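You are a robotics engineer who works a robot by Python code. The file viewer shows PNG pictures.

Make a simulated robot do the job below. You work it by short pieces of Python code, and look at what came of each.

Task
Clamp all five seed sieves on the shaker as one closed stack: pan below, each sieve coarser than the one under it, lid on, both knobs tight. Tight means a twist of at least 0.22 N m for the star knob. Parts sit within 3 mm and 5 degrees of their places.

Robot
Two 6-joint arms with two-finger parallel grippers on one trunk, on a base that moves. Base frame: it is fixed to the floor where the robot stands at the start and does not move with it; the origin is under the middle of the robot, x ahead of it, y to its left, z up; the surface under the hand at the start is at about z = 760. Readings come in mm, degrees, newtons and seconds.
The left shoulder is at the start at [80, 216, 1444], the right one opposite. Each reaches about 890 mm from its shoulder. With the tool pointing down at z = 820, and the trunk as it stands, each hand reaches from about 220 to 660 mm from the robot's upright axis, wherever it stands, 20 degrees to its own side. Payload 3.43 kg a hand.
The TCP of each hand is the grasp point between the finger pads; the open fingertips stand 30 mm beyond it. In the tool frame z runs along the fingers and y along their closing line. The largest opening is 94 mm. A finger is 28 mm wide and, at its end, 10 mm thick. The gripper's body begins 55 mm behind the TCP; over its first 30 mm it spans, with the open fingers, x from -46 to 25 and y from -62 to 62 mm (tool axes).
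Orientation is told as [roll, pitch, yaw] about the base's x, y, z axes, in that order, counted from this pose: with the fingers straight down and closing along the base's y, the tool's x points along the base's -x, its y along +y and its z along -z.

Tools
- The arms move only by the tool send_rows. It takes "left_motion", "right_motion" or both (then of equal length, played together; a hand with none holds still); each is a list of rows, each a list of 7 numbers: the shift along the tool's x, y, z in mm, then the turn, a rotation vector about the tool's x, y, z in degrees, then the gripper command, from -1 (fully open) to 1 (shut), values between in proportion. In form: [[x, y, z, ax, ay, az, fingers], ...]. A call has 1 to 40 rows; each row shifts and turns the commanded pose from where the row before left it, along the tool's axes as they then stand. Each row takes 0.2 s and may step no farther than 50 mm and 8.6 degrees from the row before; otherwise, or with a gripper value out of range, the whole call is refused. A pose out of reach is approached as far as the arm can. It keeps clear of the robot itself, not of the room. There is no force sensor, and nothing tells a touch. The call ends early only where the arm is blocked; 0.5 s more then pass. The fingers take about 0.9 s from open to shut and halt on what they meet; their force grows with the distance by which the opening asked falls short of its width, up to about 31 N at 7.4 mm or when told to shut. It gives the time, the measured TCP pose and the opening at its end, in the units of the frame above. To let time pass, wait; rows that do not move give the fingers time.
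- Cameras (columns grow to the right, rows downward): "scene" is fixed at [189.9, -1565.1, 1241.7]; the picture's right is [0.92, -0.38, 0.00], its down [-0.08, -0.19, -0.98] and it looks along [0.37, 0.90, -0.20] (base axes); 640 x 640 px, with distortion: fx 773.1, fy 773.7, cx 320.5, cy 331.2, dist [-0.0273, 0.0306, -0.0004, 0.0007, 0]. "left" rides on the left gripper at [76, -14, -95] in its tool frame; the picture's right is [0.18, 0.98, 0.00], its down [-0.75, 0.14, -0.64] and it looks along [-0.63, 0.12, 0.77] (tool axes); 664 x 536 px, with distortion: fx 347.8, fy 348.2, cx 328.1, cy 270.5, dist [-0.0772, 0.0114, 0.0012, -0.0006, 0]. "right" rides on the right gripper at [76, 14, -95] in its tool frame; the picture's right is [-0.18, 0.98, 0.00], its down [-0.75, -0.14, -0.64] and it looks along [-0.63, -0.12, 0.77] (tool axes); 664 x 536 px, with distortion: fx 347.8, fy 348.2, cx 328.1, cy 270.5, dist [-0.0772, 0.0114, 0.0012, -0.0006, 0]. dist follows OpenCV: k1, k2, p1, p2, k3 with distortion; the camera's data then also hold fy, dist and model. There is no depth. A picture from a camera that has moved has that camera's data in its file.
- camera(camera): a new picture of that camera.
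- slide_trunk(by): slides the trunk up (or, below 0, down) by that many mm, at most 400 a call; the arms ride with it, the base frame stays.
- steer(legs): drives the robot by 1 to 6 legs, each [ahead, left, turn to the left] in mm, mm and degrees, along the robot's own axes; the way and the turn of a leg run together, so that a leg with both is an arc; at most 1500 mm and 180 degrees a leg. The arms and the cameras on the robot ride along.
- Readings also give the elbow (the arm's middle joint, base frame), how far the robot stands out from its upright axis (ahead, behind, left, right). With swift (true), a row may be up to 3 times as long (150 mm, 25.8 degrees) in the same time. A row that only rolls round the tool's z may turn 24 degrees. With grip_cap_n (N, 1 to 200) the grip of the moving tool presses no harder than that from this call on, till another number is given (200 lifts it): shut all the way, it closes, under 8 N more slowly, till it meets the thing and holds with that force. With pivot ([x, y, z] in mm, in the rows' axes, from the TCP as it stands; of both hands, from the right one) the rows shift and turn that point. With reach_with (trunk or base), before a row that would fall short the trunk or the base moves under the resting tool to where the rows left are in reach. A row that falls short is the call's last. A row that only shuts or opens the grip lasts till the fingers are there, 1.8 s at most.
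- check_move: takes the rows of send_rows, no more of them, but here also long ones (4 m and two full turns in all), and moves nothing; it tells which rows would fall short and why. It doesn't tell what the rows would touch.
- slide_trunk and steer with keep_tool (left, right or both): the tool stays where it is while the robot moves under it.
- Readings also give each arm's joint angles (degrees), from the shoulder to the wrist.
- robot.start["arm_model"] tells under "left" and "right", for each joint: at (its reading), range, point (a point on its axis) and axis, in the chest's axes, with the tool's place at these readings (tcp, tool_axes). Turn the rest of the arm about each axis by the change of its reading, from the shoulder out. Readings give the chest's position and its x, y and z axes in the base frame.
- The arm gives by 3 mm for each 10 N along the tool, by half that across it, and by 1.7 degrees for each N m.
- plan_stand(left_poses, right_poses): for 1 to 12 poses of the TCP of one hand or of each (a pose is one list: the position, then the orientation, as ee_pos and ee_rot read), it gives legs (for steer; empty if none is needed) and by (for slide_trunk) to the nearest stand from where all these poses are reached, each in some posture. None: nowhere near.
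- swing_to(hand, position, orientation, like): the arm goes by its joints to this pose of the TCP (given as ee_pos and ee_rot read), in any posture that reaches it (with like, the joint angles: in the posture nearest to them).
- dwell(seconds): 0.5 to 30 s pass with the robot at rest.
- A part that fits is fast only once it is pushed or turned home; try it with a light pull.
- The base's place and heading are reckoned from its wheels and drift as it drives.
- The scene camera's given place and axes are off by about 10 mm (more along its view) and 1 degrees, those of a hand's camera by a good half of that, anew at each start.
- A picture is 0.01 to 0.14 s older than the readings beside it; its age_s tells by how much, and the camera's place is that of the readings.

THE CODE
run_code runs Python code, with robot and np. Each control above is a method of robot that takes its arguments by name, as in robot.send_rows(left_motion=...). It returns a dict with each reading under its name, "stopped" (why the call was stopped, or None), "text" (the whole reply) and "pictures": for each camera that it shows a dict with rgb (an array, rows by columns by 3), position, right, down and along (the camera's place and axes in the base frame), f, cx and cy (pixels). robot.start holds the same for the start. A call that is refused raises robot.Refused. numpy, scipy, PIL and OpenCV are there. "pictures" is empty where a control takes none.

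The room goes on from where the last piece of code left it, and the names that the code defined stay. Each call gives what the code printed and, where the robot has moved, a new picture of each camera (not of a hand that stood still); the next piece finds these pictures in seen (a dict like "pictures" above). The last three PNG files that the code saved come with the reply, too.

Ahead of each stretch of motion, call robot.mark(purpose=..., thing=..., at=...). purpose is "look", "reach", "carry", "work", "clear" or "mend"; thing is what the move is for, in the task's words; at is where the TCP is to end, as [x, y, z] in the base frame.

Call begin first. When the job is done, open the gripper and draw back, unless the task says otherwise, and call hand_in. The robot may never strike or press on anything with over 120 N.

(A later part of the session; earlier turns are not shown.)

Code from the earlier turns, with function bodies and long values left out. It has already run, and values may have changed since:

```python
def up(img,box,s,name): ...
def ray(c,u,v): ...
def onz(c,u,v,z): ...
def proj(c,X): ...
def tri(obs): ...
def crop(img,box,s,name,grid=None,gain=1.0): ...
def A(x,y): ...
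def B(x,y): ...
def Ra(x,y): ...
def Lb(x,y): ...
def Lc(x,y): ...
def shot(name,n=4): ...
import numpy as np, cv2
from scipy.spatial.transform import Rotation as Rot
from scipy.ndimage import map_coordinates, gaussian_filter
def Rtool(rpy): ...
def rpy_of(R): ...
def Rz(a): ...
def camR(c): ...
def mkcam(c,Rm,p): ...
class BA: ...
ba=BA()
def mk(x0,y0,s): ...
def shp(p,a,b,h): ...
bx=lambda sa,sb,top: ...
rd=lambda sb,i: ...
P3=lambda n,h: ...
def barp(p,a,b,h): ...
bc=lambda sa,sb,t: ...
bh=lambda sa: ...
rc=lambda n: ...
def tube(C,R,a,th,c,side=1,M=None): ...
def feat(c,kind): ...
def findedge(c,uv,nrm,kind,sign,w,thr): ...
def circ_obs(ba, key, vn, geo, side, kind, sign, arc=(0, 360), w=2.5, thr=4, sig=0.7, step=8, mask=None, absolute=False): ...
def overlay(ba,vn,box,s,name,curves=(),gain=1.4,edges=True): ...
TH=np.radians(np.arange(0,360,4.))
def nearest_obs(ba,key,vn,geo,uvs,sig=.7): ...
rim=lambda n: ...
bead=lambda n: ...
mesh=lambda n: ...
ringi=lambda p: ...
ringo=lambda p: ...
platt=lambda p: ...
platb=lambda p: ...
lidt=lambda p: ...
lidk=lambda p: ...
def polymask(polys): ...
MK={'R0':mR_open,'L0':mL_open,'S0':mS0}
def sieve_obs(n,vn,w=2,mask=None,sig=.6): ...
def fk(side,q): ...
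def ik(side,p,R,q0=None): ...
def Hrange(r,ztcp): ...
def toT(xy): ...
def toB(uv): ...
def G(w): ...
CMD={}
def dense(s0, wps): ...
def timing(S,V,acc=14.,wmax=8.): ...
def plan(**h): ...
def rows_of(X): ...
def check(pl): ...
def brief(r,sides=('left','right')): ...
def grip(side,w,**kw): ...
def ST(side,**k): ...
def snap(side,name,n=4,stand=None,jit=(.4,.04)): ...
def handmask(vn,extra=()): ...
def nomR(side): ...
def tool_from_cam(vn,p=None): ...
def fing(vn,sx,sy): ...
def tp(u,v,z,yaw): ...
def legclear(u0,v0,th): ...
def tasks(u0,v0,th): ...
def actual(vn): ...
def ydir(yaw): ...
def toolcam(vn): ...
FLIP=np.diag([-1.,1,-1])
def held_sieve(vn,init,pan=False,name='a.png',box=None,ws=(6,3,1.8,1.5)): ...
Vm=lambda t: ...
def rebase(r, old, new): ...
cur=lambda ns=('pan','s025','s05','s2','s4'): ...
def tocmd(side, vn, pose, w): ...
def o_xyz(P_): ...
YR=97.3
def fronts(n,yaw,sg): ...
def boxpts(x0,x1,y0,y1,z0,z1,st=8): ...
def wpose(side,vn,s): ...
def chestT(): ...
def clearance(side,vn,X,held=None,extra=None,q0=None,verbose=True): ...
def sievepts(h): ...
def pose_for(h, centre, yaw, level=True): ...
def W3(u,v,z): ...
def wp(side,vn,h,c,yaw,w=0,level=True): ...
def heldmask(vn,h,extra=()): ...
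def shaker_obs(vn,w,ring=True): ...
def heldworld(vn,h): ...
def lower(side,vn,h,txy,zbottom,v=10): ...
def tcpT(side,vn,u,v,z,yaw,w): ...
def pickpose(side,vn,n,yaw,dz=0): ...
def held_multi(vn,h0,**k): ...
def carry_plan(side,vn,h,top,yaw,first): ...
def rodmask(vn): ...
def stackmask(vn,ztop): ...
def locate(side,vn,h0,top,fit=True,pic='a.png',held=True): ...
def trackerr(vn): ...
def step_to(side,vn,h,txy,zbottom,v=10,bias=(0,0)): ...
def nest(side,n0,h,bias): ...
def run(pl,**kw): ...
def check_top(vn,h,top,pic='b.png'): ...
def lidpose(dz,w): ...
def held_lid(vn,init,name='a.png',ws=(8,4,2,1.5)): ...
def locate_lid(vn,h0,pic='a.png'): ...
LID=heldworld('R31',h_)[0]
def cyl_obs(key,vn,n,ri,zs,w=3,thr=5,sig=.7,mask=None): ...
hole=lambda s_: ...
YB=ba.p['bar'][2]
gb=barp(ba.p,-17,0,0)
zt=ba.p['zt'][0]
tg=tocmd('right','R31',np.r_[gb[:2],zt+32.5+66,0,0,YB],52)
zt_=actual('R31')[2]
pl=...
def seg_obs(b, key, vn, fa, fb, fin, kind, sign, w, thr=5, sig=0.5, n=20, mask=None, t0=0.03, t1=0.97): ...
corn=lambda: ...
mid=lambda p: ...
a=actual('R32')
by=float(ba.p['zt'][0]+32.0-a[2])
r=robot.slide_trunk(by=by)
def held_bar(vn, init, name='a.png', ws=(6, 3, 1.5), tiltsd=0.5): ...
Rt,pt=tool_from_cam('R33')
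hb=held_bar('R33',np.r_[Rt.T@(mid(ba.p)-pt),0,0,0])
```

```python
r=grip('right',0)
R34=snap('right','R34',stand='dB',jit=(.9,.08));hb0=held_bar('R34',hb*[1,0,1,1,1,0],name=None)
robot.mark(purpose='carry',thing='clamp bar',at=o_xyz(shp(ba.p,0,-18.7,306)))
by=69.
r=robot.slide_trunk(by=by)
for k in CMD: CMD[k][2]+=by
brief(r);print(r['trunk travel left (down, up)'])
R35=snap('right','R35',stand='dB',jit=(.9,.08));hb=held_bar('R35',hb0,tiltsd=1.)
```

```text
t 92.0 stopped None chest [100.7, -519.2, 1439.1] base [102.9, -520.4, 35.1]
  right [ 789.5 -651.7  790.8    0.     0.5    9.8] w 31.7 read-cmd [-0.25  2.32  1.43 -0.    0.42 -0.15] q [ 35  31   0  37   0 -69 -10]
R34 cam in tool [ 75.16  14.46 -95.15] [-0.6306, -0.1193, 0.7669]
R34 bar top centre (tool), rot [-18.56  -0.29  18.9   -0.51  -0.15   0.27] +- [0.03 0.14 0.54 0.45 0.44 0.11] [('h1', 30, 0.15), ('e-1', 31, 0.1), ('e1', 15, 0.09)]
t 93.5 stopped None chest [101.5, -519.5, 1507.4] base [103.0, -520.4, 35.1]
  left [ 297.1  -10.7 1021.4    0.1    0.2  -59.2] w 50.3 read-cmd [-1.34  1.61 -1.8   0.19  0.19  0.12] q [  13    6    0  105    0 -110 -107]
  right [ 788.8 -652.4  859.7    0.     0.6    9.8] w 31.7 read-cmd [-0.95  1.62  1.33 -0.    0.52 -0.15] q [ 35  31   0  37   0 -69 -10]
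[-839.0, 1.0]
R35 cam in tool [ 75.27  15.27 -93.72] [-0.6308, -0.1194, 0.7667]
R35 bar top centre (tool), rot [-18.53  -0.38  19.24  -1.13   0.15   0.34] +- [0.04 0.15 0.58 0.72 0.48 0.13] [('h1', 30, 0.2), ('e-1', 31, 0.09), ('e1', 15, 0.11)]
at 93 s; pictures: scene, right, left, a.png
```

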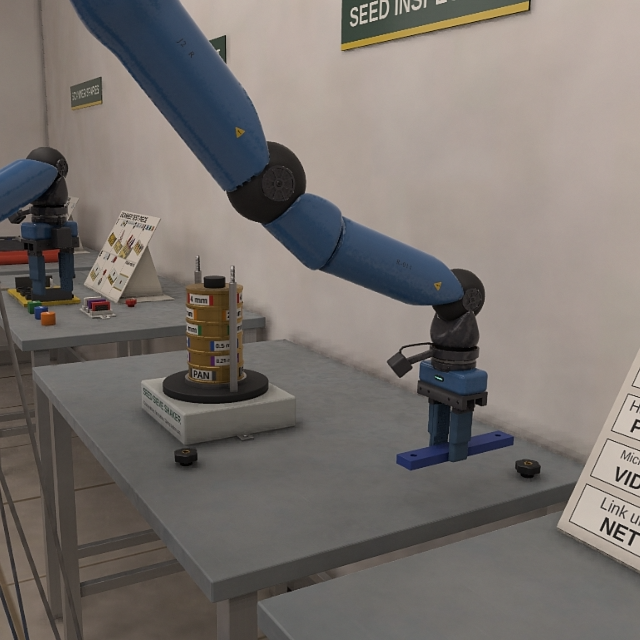

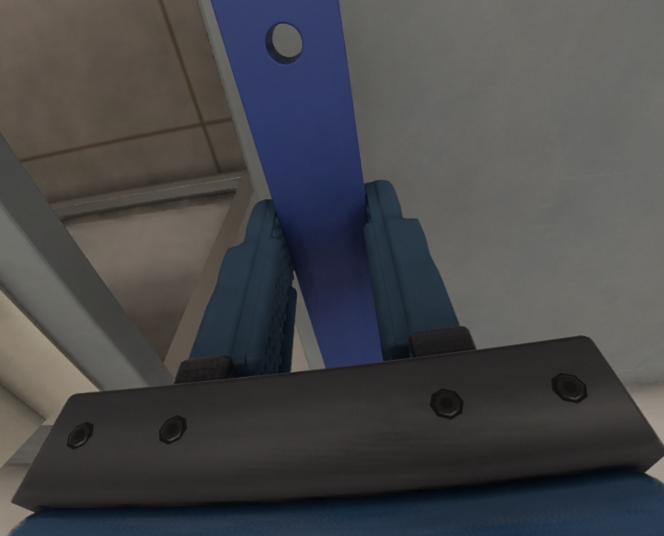

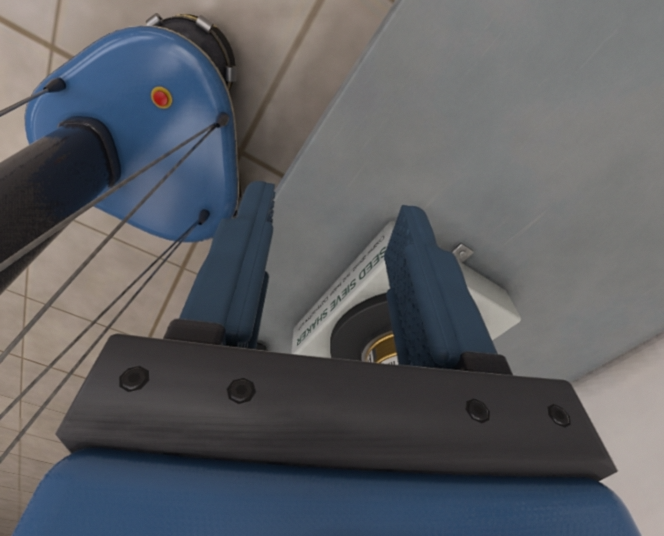

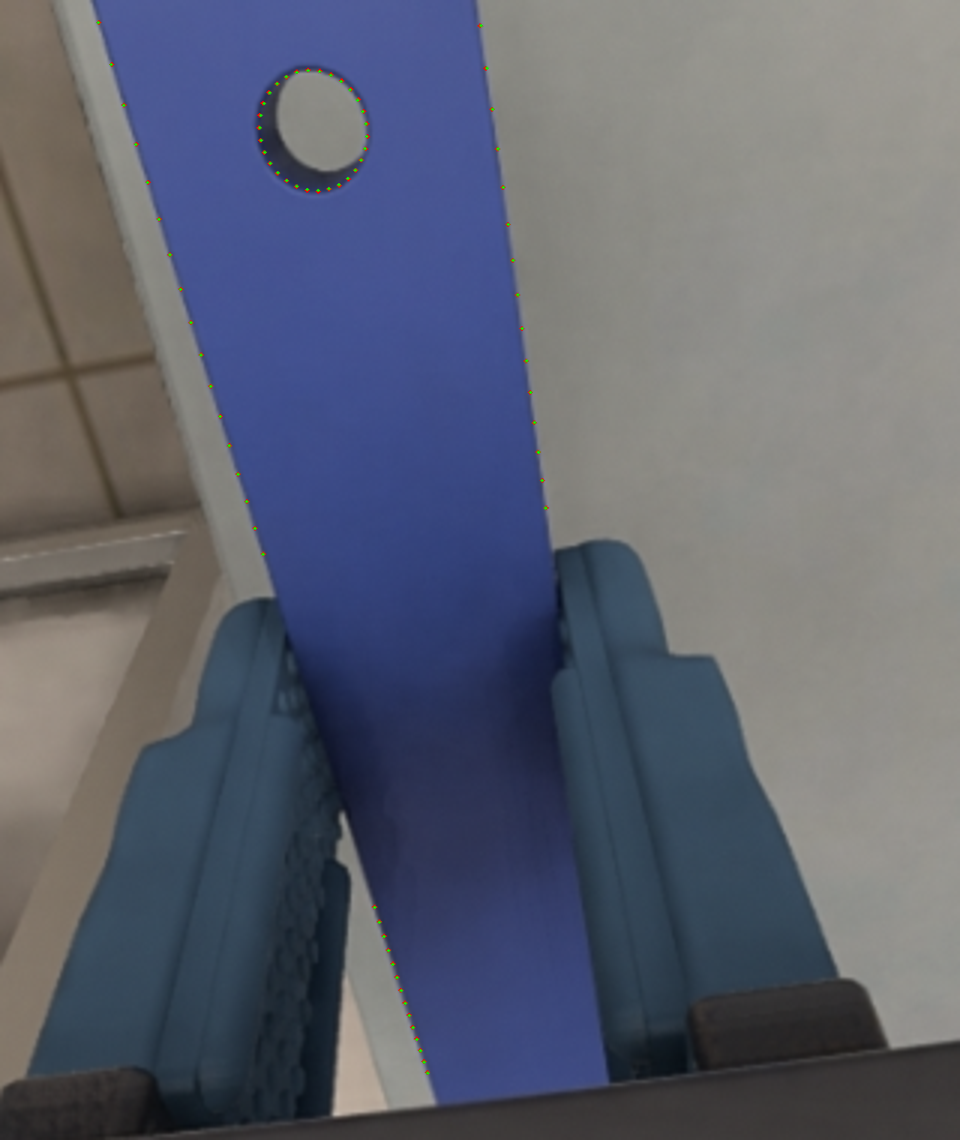

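```python
for vn in('R34','R35'): held_bar(vn,[-18.5,-.3,19,-.1,-.25,.2],name=None,tiltsd=.1)
hb=held_bar('R35',[-18.5,-.3,19,-.1,-.25,.2],name=None,tiltsd=.1)
RR,RL=ba.p['rodR'],ba.p['rodL'];ctr=(RR+RL)/2;yb=np.degrees(np.arctan2(*(RL-RR)[::-1]));ztop=ba.p['zt'][0]+ba.p['rod'][3];bt=ba.p['bard'][2];print(ctr,yb,ztop)
def barpose(h,c,yaw):
    R=Rtool([0,0,yaw])@Rot.from_rotvec(np.radians(h[3:])).as_matrix().T
    return np.r_[np.array(c)-R@h[:3],rpy_of(R)]
bp=hb[:3]+boxpts(-100,100,-16,16,0,13.4,6)
bw=lambda c,yaw:tocmd('right','R30',barpose(hb,c,yaw),0)+[0,0,2.3,0,0,0,0]
pl=plan(right=[(bw(W3(735,-560,1010),42),60,48),(bw(W3(690,-380,ztop+bt+16),76),70,45),(bw(np.r_[ctr+[22,-8],ztop+bt+10],yb-2),15,36),(bw(np.r_[ctr,ztop+bt+5],yb),0,14)])
check(pl);cl=clearance('right','R29',pl['right'],bp);print(pl['right'].round(0)[:,[0,1,2,5]].tolist())
def barclear(s):
    p,R_=wpose('right','R29',s);v=p+bp@R_.T
    return min(round(float(np.hypot(np.maximum(np.linalg.norm(v[:,:2]-q,axis=1)-4,0),np.maximum(v[:,2]-ztop,0)).min())) for q in(RR,RL))
print([barclear(s) for s in pl['right']])
```

```text
R34 bar top centre (tool), rot [-18.57  -0.26  18.88  -0.11  -0.23   0.25] +- [0.03 0.08 0.27 0.1  0.18 0.06] [('h1', 30, 0.15), ('e-1', 31, 0.1), ('e1', 15, 0.1)]
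R35 bar top centre (tool), rot [-18.55  -0.25  19.07  -0.11  -0.21   0.23] +- [0.03 0.08 0.27 0.1  0.19 0.06] [('h1', 30, 0.29), ('e-1', 31, 0.09), ('e1', 15, 0.11)]
R35 bar top centre (tool), rot [-18.55  -0.25  19.07  -0.11  -0.21   0.23] +- [0.03 0.08 0.27 0.1  0.19 0.06] [('h1', 30, 0.29), ('e-1', 31, 0.09), ('e1', 15, 0.11)]
[ 579.21 -182.11] 97.41022766434047 1062.1697246347917
rows {'right': 18} every row is in reach
rod clearance {'body': 93, 'cam': 114, 'held': -1, 'fing': 29, 'fore': 168} q min [ -23.   25.    0.   37.   -0. -112.  -40.    0.] max [ 35.  35.   0.  78.  -0. -68. -10.   0.]
[[790.0, -654.0, 858.0, 10.0], [790.0, -649.0, 863.0, 11.0], [789.0, -634.0, 876.0, 13.0], [788.0, -610.0, 899.0, 18.0], [786.0, -576.0, 929.0, 24.0], [784.0, -542.0, 960.0, 30.0], [783.0, -507.0, 992.0, 36.0], [778.0, -471.0, 1020.0, 42.0], [769.0, -434.0, 1044.0, 50.0], [756.0, -397.0, 1063.0, 57.0], [742.0, -359.0, 1081.0, 65.0], [725.0, -323.0, 1096.0, 72.0], [703.0, -292.0, 1105.0, 78.0], [676.0, -266.0, 1107.0, 84.0], [649.0, -244.0, 1106.0, 88.0], [621.0, -223.0, 1105.0, 92.0], [596.0, -205.0, 1103.0, 96.0], [580.0, -197.0, 1100.0, 98.0], [574.0, -195.0, 1099.0, 98.0]]
[410, 406, 395, 378, 353, 327, 299, 269, 236, 201, 167, 136, 105, 75, 47, 23, 10, 6, 4]
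at 93 s; pictures: scene
```

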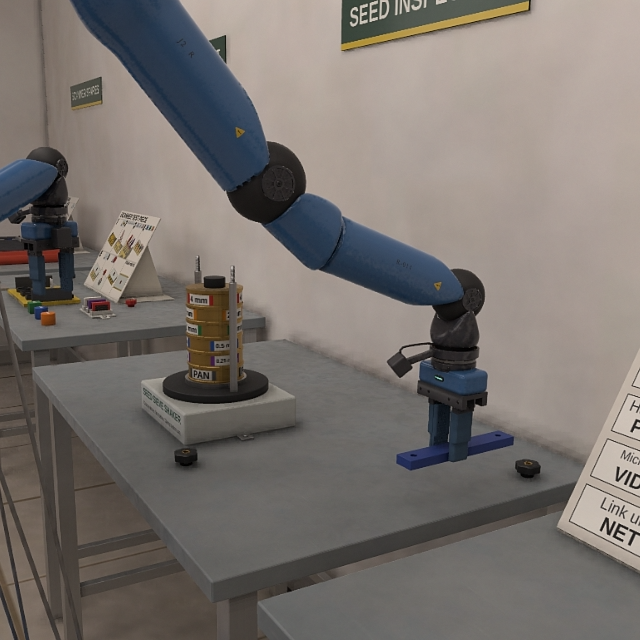

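```python
pl=plan(right=[(bw(W3(735,-560,1010),42),60,48),(bw(W3(690,-380,ztop+bt+18),76),70,45),(bw(np.r_[ctr+[22,-8],ztop+bt+13],yb-2),15,36),(bw(np.r_[ctr,ztop+bt+7.5],yb),0,14)])
robot.mark(purpose='carry',thing='clamp bar',at=[float(x) for x in pl['right'][-1,:3]-[0,0,37]])
r=run(pl)
R36=snap('right','R36',stand='dB',jit=(.9,.08),n=6);S36=snap('scene','S36',n=6)
h_=held_bar('R36',hb,name=None,tiltsd=.1)
crop(R36['rgb'],(235,0,335,90),11,'a.png',10,1.8);crop(S36['rgb'],(170,215,270,305),11,'b.png',10,1.5)
```

```text
t 97.4 stopped None chest [101.2, -519.2, 1507.4] base [103.0, -520.4, 35.1]
  right [ 574.8 -191.2 1101.3   -0.1    0.3   98. ] w 31.5 read-cmd [ 1.01  3.61  0.05  0.03 -0.05 -0.19] q [ -23   33    0   78    0 -112  -40]
R36 cam in tool [ 76.44  15.65 -96.03] [-0.6305, -0.1177, 0.7672]
R36 bar top centre (tool), rot [-18.66  -0.26  19.09  -0.12  -0.14   0.24] +- [0.03 0.08 0.27 0.1  0.19 0.06] [('h1', 30, 0.25), ('e-1', 31, 0.01), ('e1', 15, 0.1)]
at 97 s; pictures: scene, right, a.png, b.png
```

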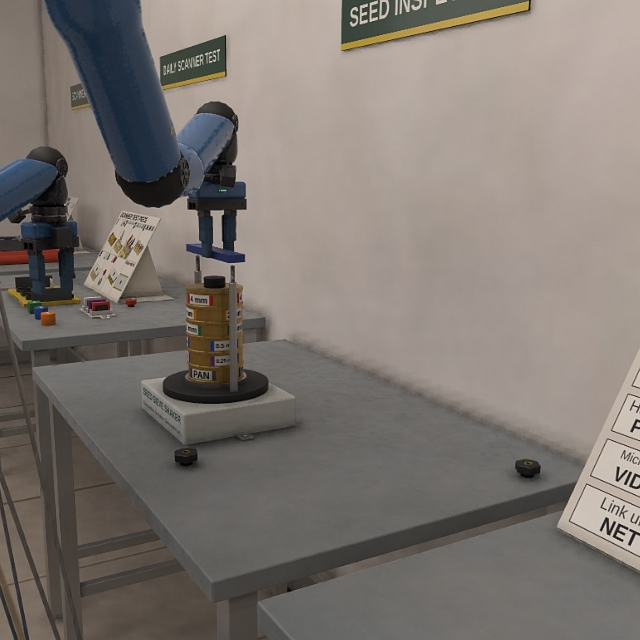

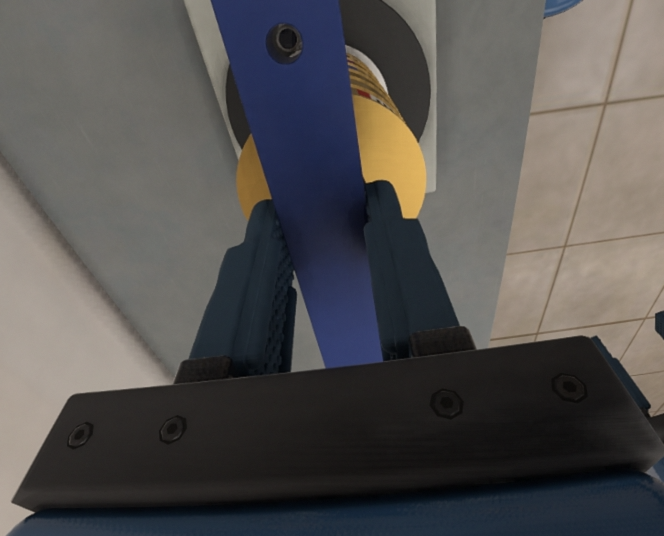

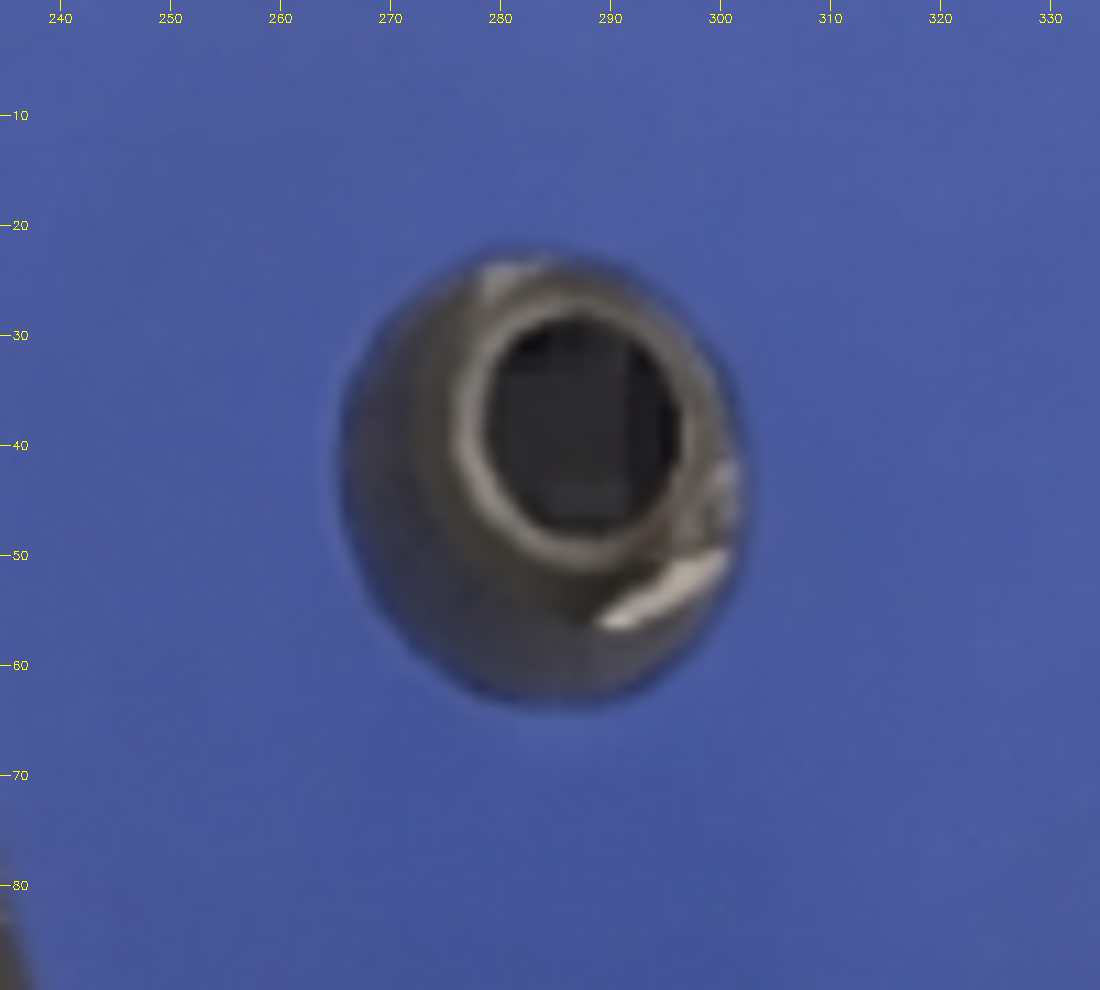

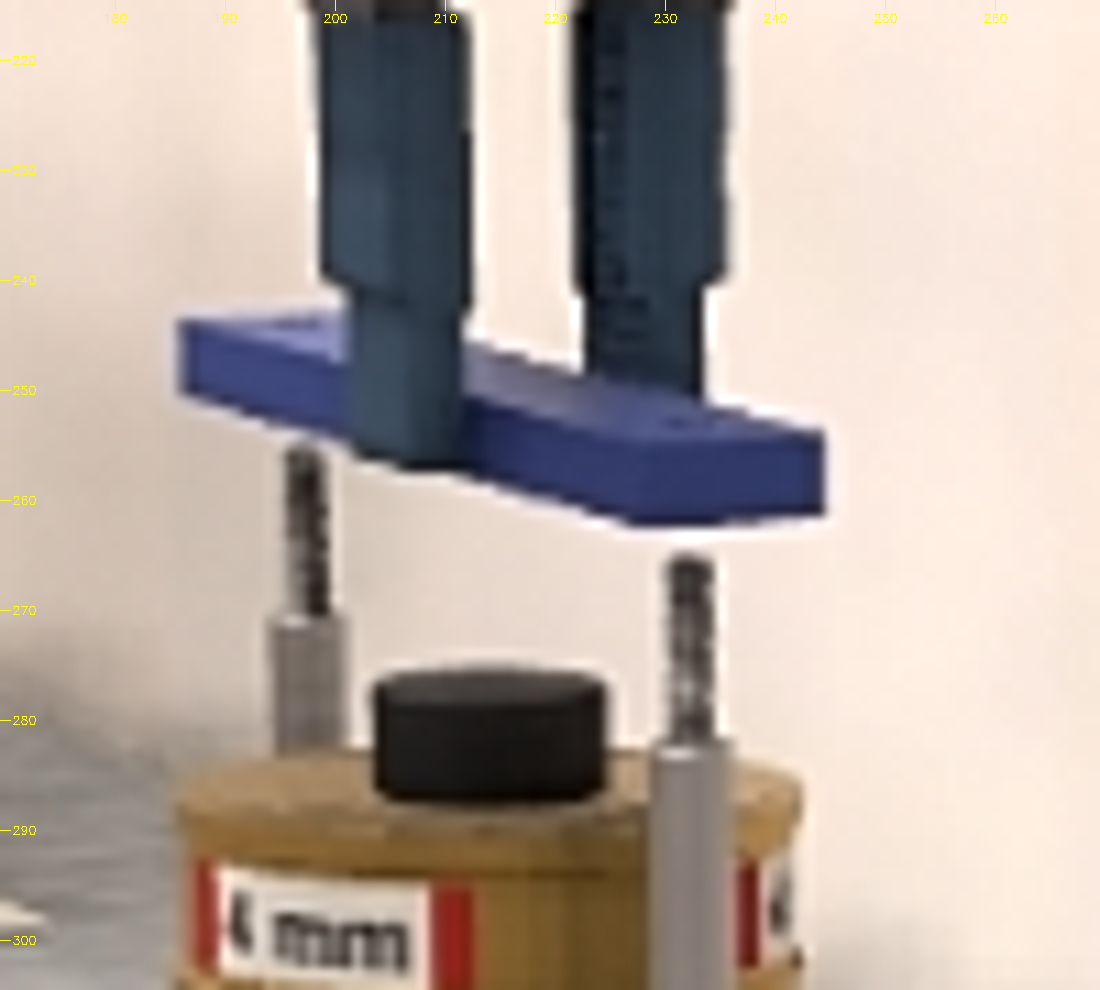

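```python
ba.add('lidw',LID,[.5,.5,.5]);ba.add('stud',[3.0],[.7]);ba.add('ztop',ztop,[.7])
lidw=lambda p:(p['lidw'],p['lidd'][0],0)
def barmask(vn,h):
    Q=Rot.from_rotvec(np.radians(h[3:])).as_matrix()
    return [cv2.convexHull(proj(toolcam(vn),h[:3]+boxpts(-100,100,-16,16,0,13.4,8)@Q.T).astype(np.float32))[:,0]]
def locate_bar(vn,h,stud=True,pic='a.png'):
    m=handmask(vn,barmask(vn,h));MK[vn]=handmask(vn,barmask(vn,h)+stackmask(vn,1013))
    for w in(4,2.5,1.5):
        shaker_obs(vn,w);ba.obs.pop('ringi'+vn,None)
        if w>2: ba.obs.pop('ringo'+vn,None)
        circ_obs(ba,'lidw'+vn,vn,lidw,1,'G',-1,(0,360),w,25,.7,6,mask=m)
        if stud: circ_obs(ba,'stud'+vn,vn,lambda p:(np.r_[p['rodR'],p['ztop']],p['stud'][0],0),1,'L',1,(0,360),w,3,.6,20)
        ba.solve(free=['j_'+vn,'stud'])
    ba.report([k for k in ba.obs if ba.obs[k][1]==vn]);print('jit',ba.p['j_'+vn],ba.sd['j_'+vn],'stud r',ba.p['stud'])
    Rt,pt=tool_from_cam(vn);Q=Rot.from_rotvec(np.radians(h[3:])).as_matrix();L=ba.p['rod'][0]
    H=[pt+Rt@(h[:3]+Q@[s_*L,0,bt]) for s_ in(1,-1)]
    E=np.array([H[0]-np.r_[ba.p['rodR'],ztop],H[1]-np.r_[ba.p['rodL'],ztop]])
    yaw=np.degrees(np.arctan2(*(H[1]-H[0])[1::-1]));print('hole bottom - stud top: right',E[0],'left',E[1],'yaw err',yaw-yb)
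    if pic: overlay(ba,vn,(190,0,470,240),4.4,pic,gain=1.8)
    return E,yaw-yb,H
hb=(hb+h_)/2
E,dy_,H=locate_bar('R36',hb)
# the same in the scene picture
cS=ba.cam('S36');Rt,pt=tool_from_cam('R36');Q=Rot.from_rotvec(np.radians(hb[3:])).as_matrix()
cor=[pt+Rt@(hb[:3]+Q@[a_*99.45,b_*15.9,t_]) for a_ in(-1,1) for b_ in(-1,1) for t_ in(0,bt)]
overlay(ba,'S36',(178,235,252,290),16,'b.png',[cor,[np.r_[q,z] for q in(RR,RL) for z in(ztop,ztop-30)]],gain=1.4)
```

```text
ringoR36 n=11 mean -0.03 med|.| 0.01
plattR36 n=20 mean -0.17 med|.| 0.15
lidwR36 n=9 mean 0.32 med|.| 0.33
studR36 n=18 mean 0.00 med|.| 0.10
jit [ 0.98 -0.73 -0.1  -0.04  0.09  0.1 ] [0.12 0.12 0.39 0.04 0.04 0.07] stud r [2.87]
hole bottom - stud top: right [-1.14 -0.78  8.21] left [-1.36 -0.44  7.72] yaw err 0.061504711854695415
at 97 s; pictures: a.png, b.png
```

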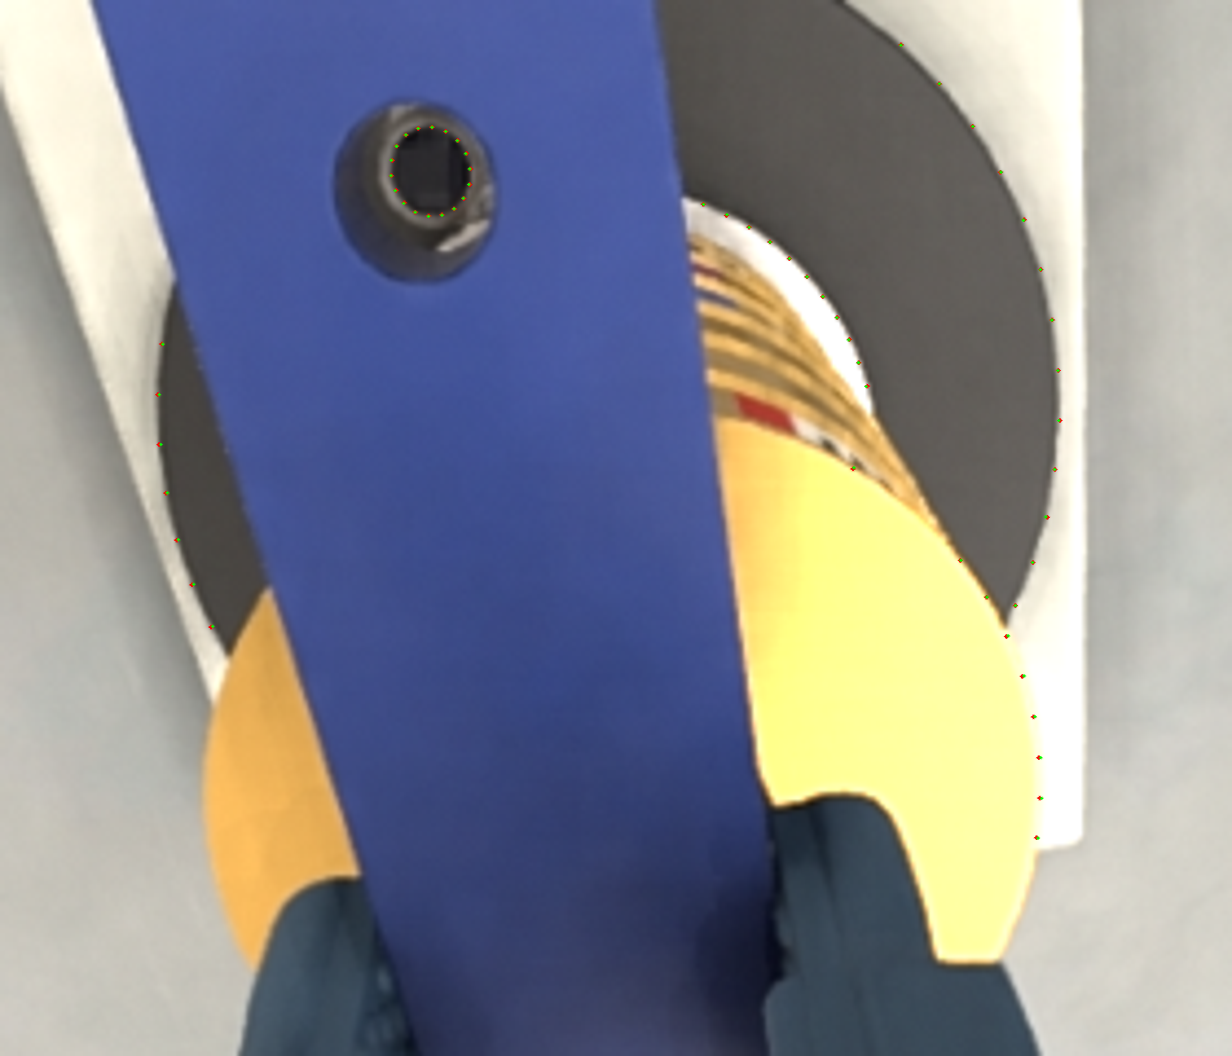

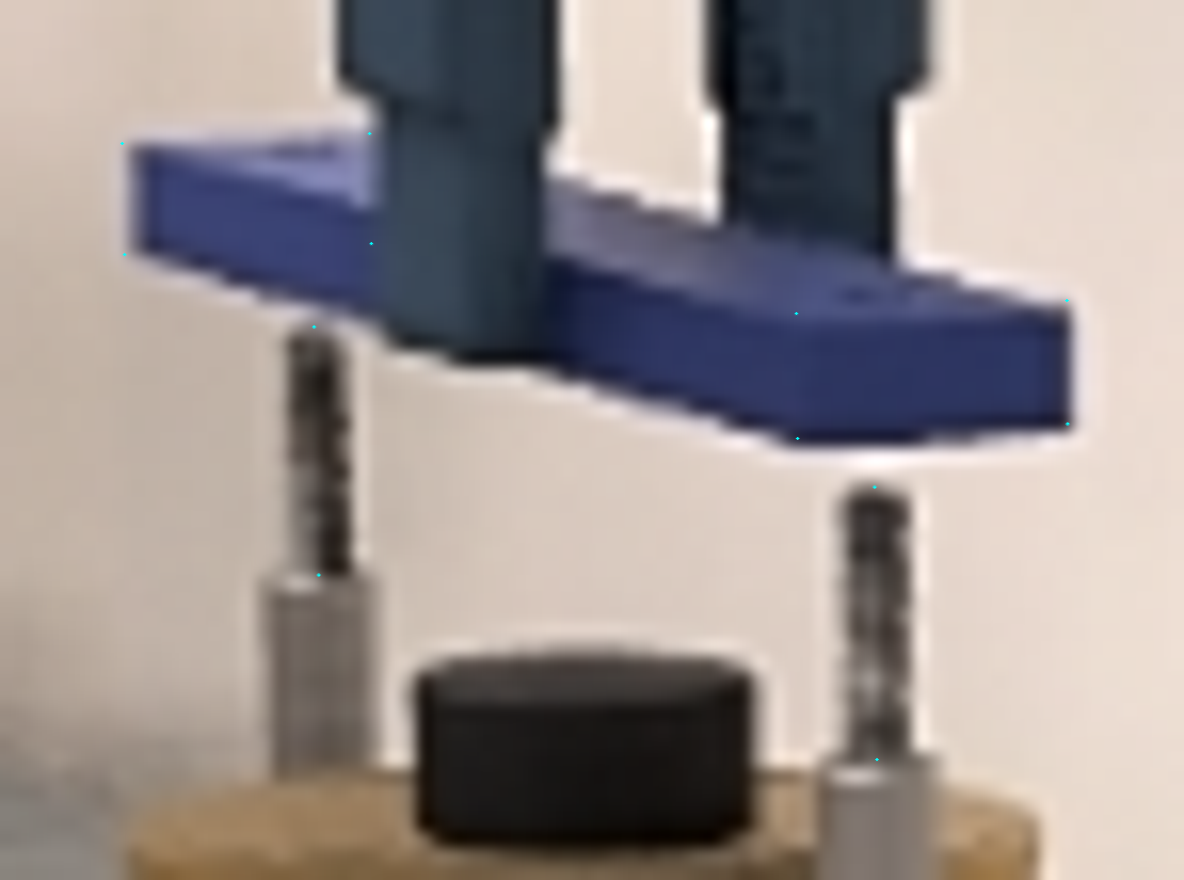

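```python
pl=plan(right=[(ST('right',dx=0.9,dy=0.65,dz=-6.8,dyaw=-0.04),0,6)])
r=run(pl)
R37=snap('right','R37',stand='dB',jit=(.9,.08),n=6)
h_=held_bar('R37',hb,name=None,tiltsd=.1)
E,dy_,H=locate_bar('R37',hb)
```

```text
t 98.1 stopped None chest [101.2, -519.1, 1507.4] base [103.0, -520.4, 35.1]
  right [ 573.8 -192.5 1095.5    0.     0.3   98. ] w 31.5 read-cmd [-0.89  1.66  1.05  0.13 -0.05 -0.15] q [ -23   33    0   77    0 -111  -40]
R37 cam in tool [ 74.58  12.53 -95.41] [-0.6306, -0.1186, 0.767]
R37 bar top centre (tool), rot [-18.66  -0.26  19.14  -0.13  -0.11   0.24] +- [0.03 0.08 0.27 0.1  0.19 0.06] [('h1', 30, 0.21), ('e-1', 31, 0.1), ('e1', 15, 0.08)]
ringoR37 n=10 mean 0.04 med|.| 0.16
plattR37 n=20 mean -0.06 med|.| 0.11
lidwR37 n=12 mean 0.43 med|.| 0.40
studR37 n=9 mean -0.58 med|.| 0.63
jit [-0.92 -0.34  0.4  -0.16  0.02  0.12] [0.14 0.17 0.35 0.04 0.04 0.07] stud r [2.9]
hole bottom - stud top: right [-1.08  0.34  2.28] left [-1.12  0.7   1.47] yaw err -0.0005642437600954509
at 98 s; pictures: scene, right, a.png
```

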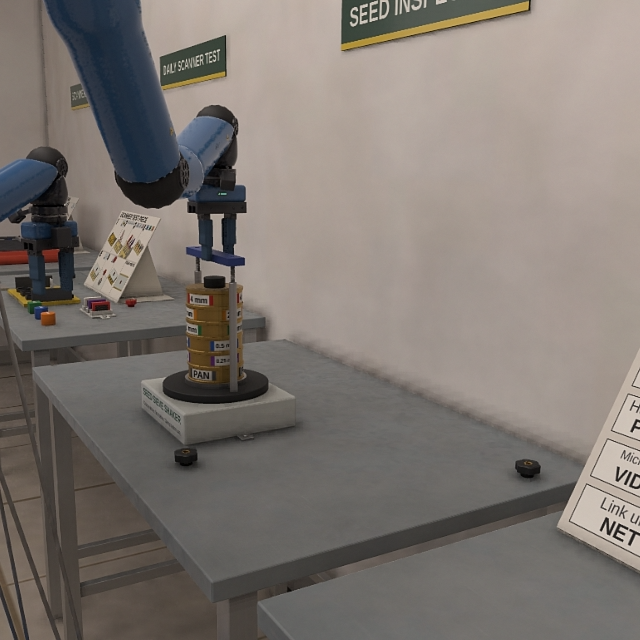

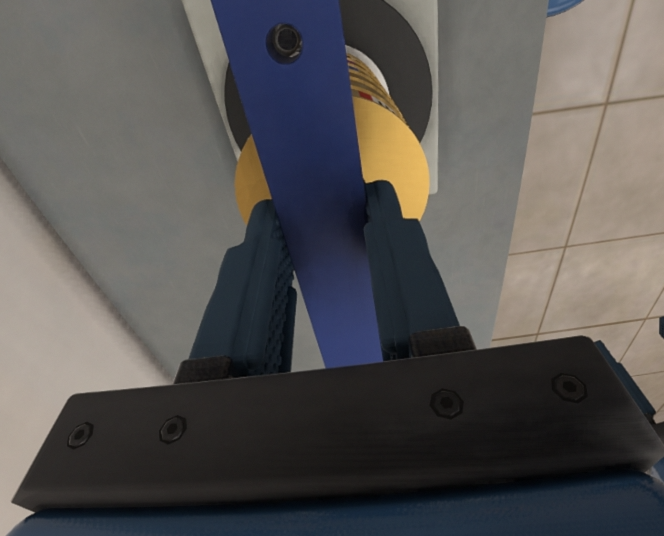

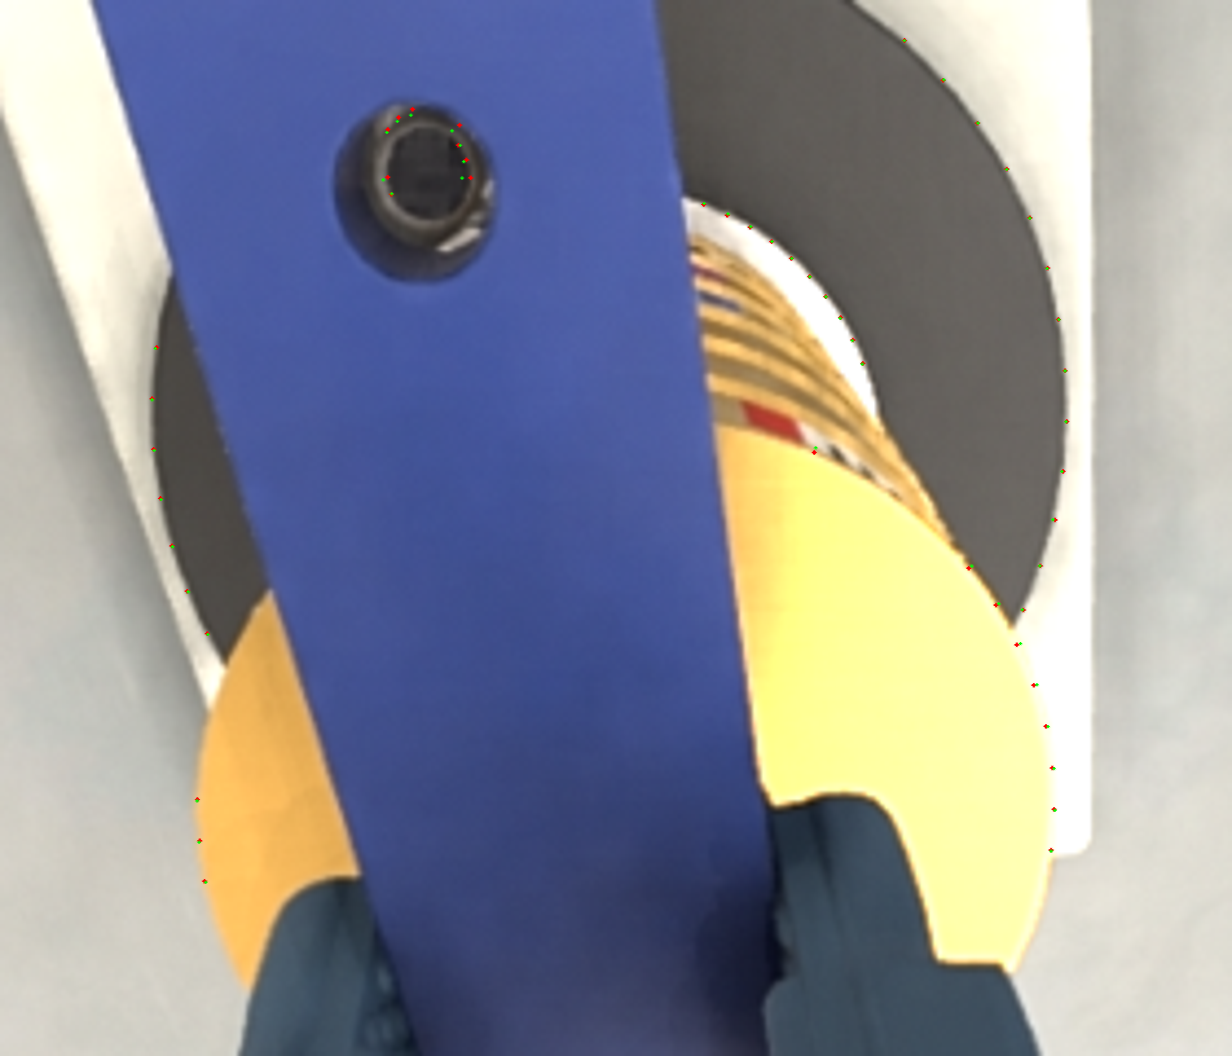

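```python
def stud_centre(vn,guess,rpx=10.2):
    F=feat(ba.views[vn]['c'],'L');t=np.radians(np.arange(0,360,6));best=None
    for dx in np.arange(-5,5.01,.2):
        for dy in np.arange(-5,5.01,.2):
            g=lambda k:map_coordinates(F,[guess[1]+dy+k*1.06*np.sin(t),guess[0]+dx+k*.94*np.cos(t)],order=1)
            s=np.minimum(g(rpx+1)-g(rpx-1.2),12).mean()
            if best is None or s>best[0]: best=(s,guess[0]+dx,guess[1]+dy)
    return np.array(best[1:]),best[0]
def locate_bar2(vn,h,rpx):
    uv,s=stud_centre(vn,(287,39),rpx);print('stud px',uv,s)
    ba.obs.pop('stud'+vn,None);ba.pt('studc'+vn,vn,lambda p:np.r_[p['rodR'],p['ztop']],uv,.25);ba.solve(free=['j_'+vn])
    return locate_bar(vn,h,stud=False)
print(stud_centre('R36',(287,39),9.7))
E,dy_,H=locate_bar2('R37',hb,10.3)
crop(R37['rgb'],(255,10,315,75),14,'b.png',10,2.2)
```

```text
(array([286.8,  38.6]), np.float64(12.0))
stud px [286.2  39.2] 11.057249220865911
studcR37 [-0.2  0. ]
ringoR37 n=11 mean -0.08 med|.| 0.08
plattR37 n=21 mean -0.05 med|.| 0.09
lidwR37 n=13 mean 0.11 med|.| 0.41
jit [-0.72 -1.41  0.18 -0.02  0.04  0.11] [0.13 0.12 0.34 0.04 0.04 0.07] stud r [2.87]
hole bottom - stud top: right [-0.92 -0.41  2.09] left [-0.95 -0.05  1.7 ] yaw err -0.006903931107345329
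at 98 s; pictures: a.png, b.png
```

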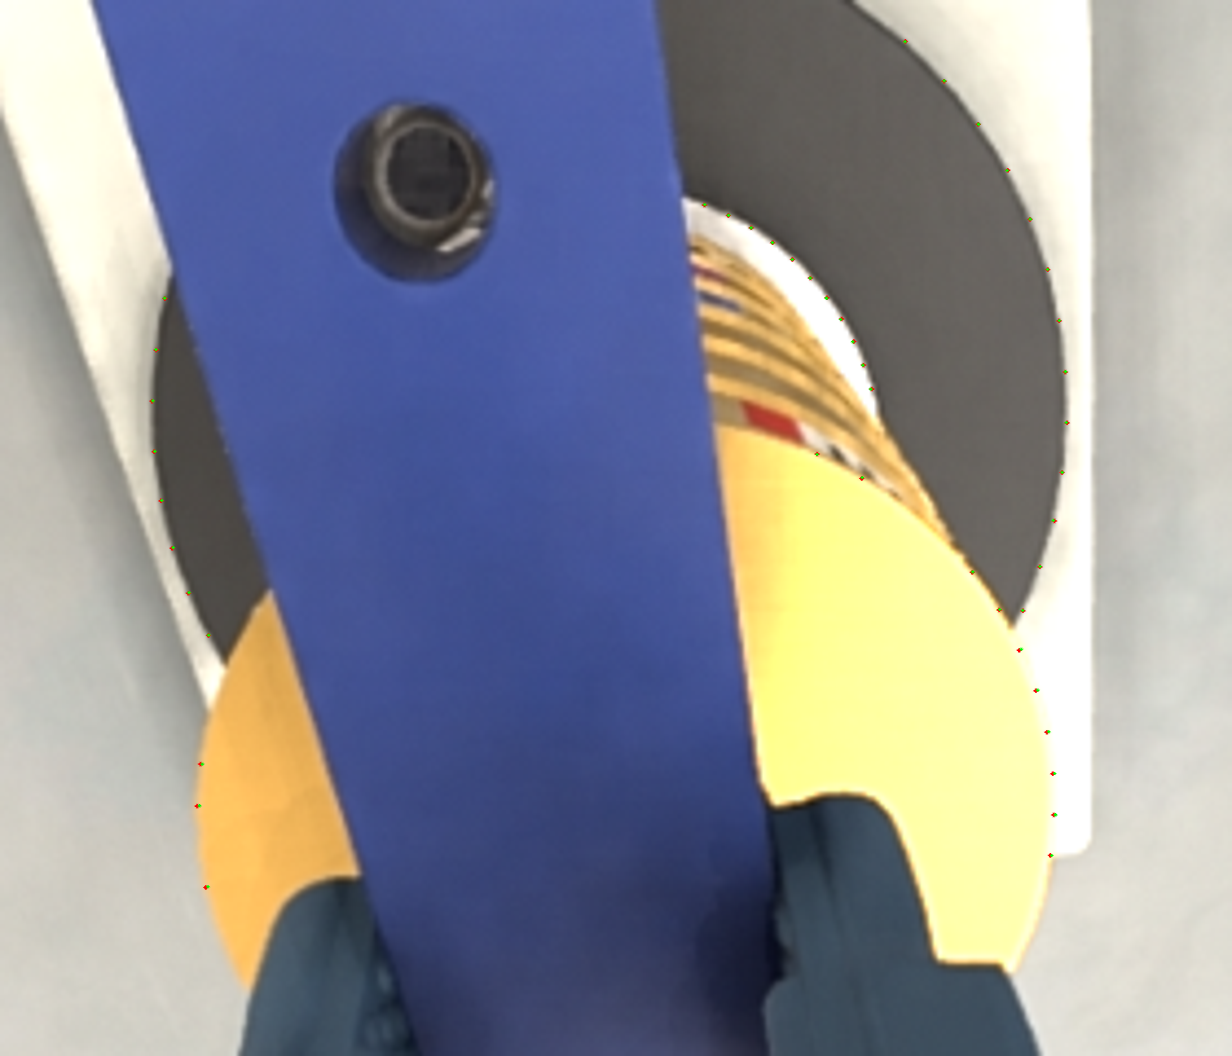

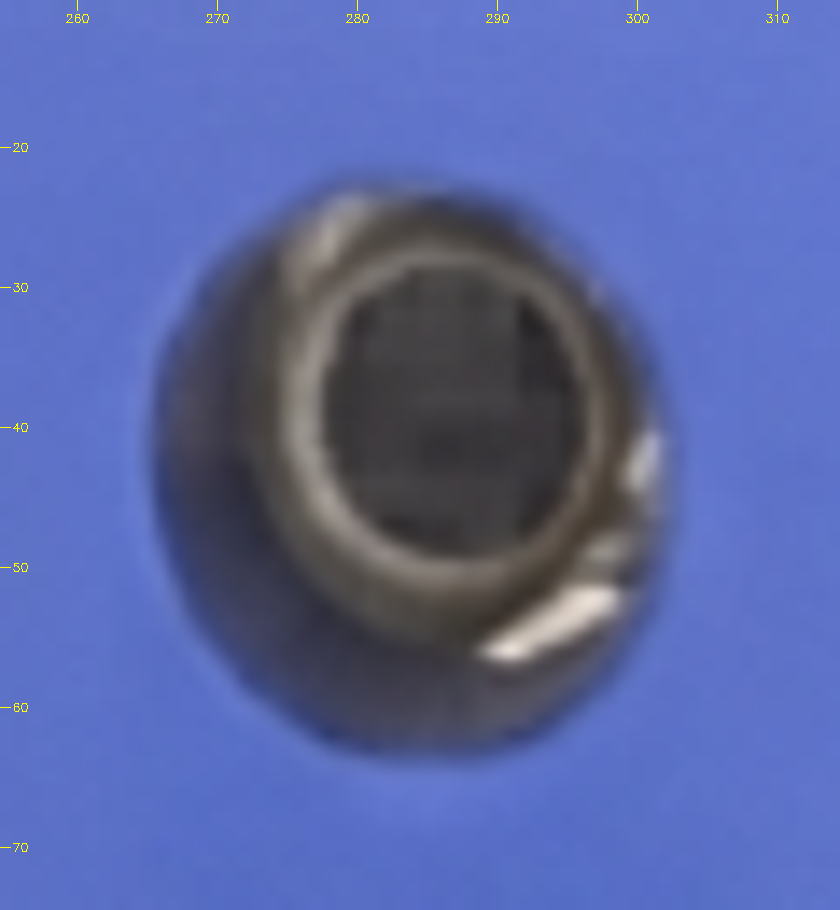

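```python
pl=plan(right=[(ST('right',dx=0.8,dy=0.15,dz=-1.5),1,4),(ST('right',dx=0.8,dy=0.15,dz=-10),0,4)]);print(len(pl['right']))
r=run(pl)
R38=snap('right','R38',stand='dB',jit=(.9,.08),n=6);S38=snap('scene','S38',n=6)
h_=held_bar('R38',hb,name=None,tiltsd=1)
E,dy_,H=locate_bar('R38',h_,stud=False,pic=None)
crop(R38['rgb'],(255,10,315,75),12,'a.png',10,2.2);crop(S38['rgb'],(170,215,270,305),10,'b.png',10,1.5)
```

```text
4
t 99.1 stopped None chest [100.8, -518.2, 1507.0] base [103.0, -520.4, 35.1]
  right [ 575.9 -192.2 1086.8    0.     0.3   98. ] w 31.5 read-cmd [ 0.41  1.81  2.35  0.13 -0.05 -0.15] q [ -23   33    0   76    0 -109  -40]
R38 cam in tool [ 74.78  13.97 -95.41] [-0.6301, -0.1164, 0.7677]
R38 bar top centre (tool), rot [-18.63  -0.39  19.37  -0.97   0.28   0.36] +- [0.04 0.15 0.58 0.72 0.48 0.13] [('h1', 30, 0.21), ('e-1', 31, 0.09), ('e1', 15, 0.1)]
ringoR38 n=11 mean -0.09 med|.| 0.12
plattR38 n=21 mean -0.06 med|.| 0.08
lidwR38 n=9 mean 0.20 med|.| 0.22
jit [-0.18 -1.   -0.57  0.01 -0.12  0.  ] [0.29 0.35 0.39 0.06 0.05 0.08] stud r [2.87]
hole bottom - stud top: right [ 0.22 -0.3  -6.99] left [ 0.68  0.12 -8.81] yaw err -0.17571859417026303
at 99 s; pictures: scene, right, a.png, b.png
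```

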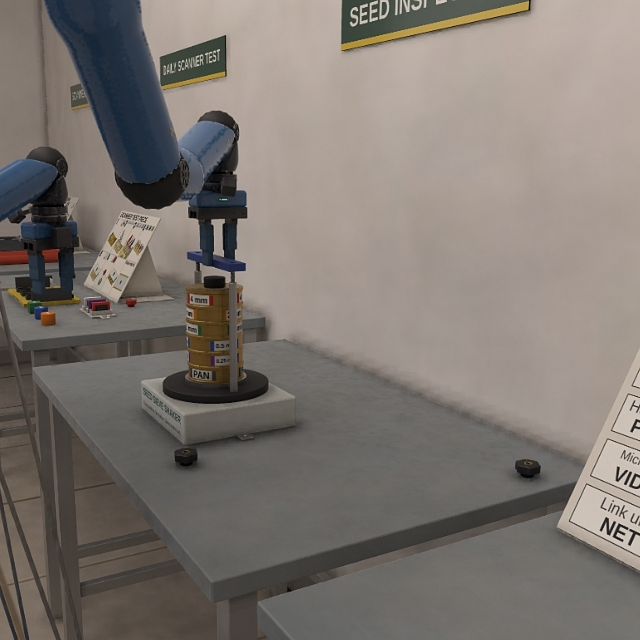

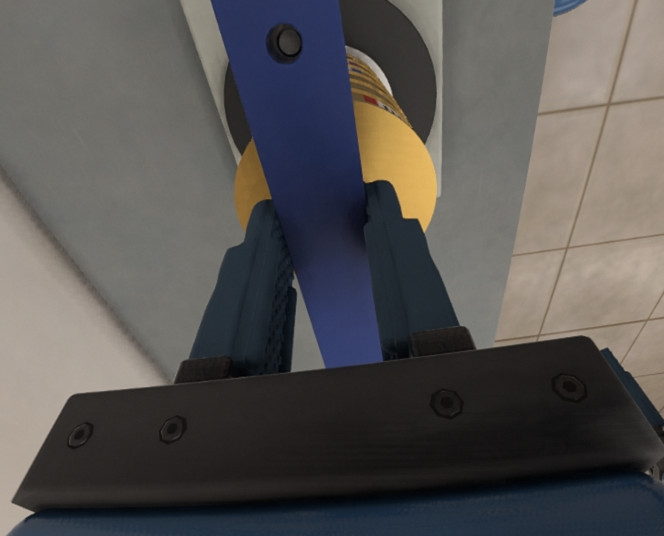

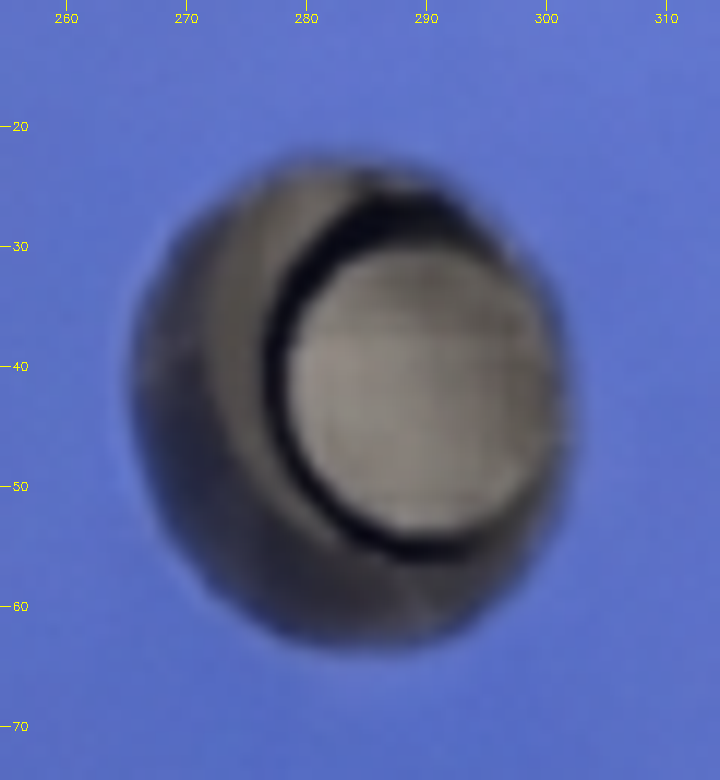

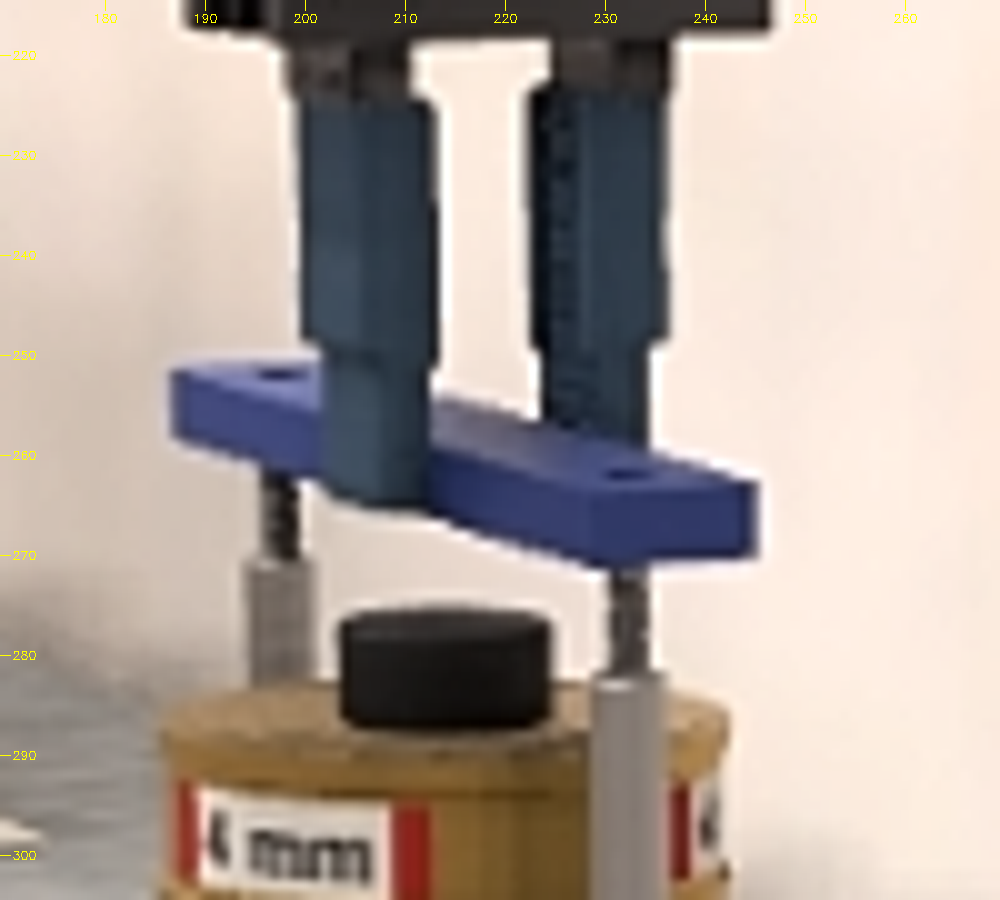

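```python
pl=plan(right=[(ST('right',dx=-0.5,dz=-6),2,9),(ST('right',dx=-0.5,dz=-24),0,8)])
r=run(pl)
R39=snap('right','R39',stand='dB',jit=(.9,.08),n=6);S39=snap('scene','S39',n=6)
h_=held_bar('R39',hb,name=None,tiltsd=.2)
E,dy_,H=locate_bar('R39',h_,stud=False,pic=None);print(trackerr('R38'),trackerr('R39'))
crop(R39['rgb'],(245,0,325,85),10,'a.png',10,2);crop(S39['rgb'],(170,225,270,315),10,'b.png',10,1.5)
```

```text
t 100.2 stopped None chest [100.4, -520.1, 1507.4] base [103.0, -520.4, 35.1]
  right [ 576.2 -191.7 1065.8   -0.1    0.5   98. ] w 31.9 read-cmd [ 1.21  2.31  5.35  0.03  0.15 -0.15] q [ -23   32    0   73    0 -106  -40]
R39 cam in tool [ 75.63  15.1  -93.77] [-0.6313, -0.1194, 0.7663]
R39 bar top centre (tool), rot [-18.56  -0.27  19.23  -0.11   0.09   0.26] +- [0.04 0.11 0.4  0.2  0.31 0.08] [('h1', 19, 0.31), ('e-1', 31, 0.09), ('e1', 15, 0.1)]
ringoR39 n=11 mean -0.07 med|.| 0.14
plattR39 n=23 mean -0.02 med|.| 0.07
lidwR39 n=12 mean 0.08 med|.| 0.12
jit [-0.24 -1.   -0.32 -0.01 -0.02  0.  ] [0.23 0.26 0.3  0.05 0.04 0.08] stud r [2.87]
hole bottom - stud top: right [ -0.24  -0.7  -29.27] left [  0.34  -0.26 -30.81] yaw err -0.22200238381476822
[ 0.29  1.98  2.43  0.09  0.01 -0.1 ] [ 0.2   1.64  4.18 -0.01  0.1  -0.24]
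at 100 s; pictures: scene, right, a.png, b.png
```

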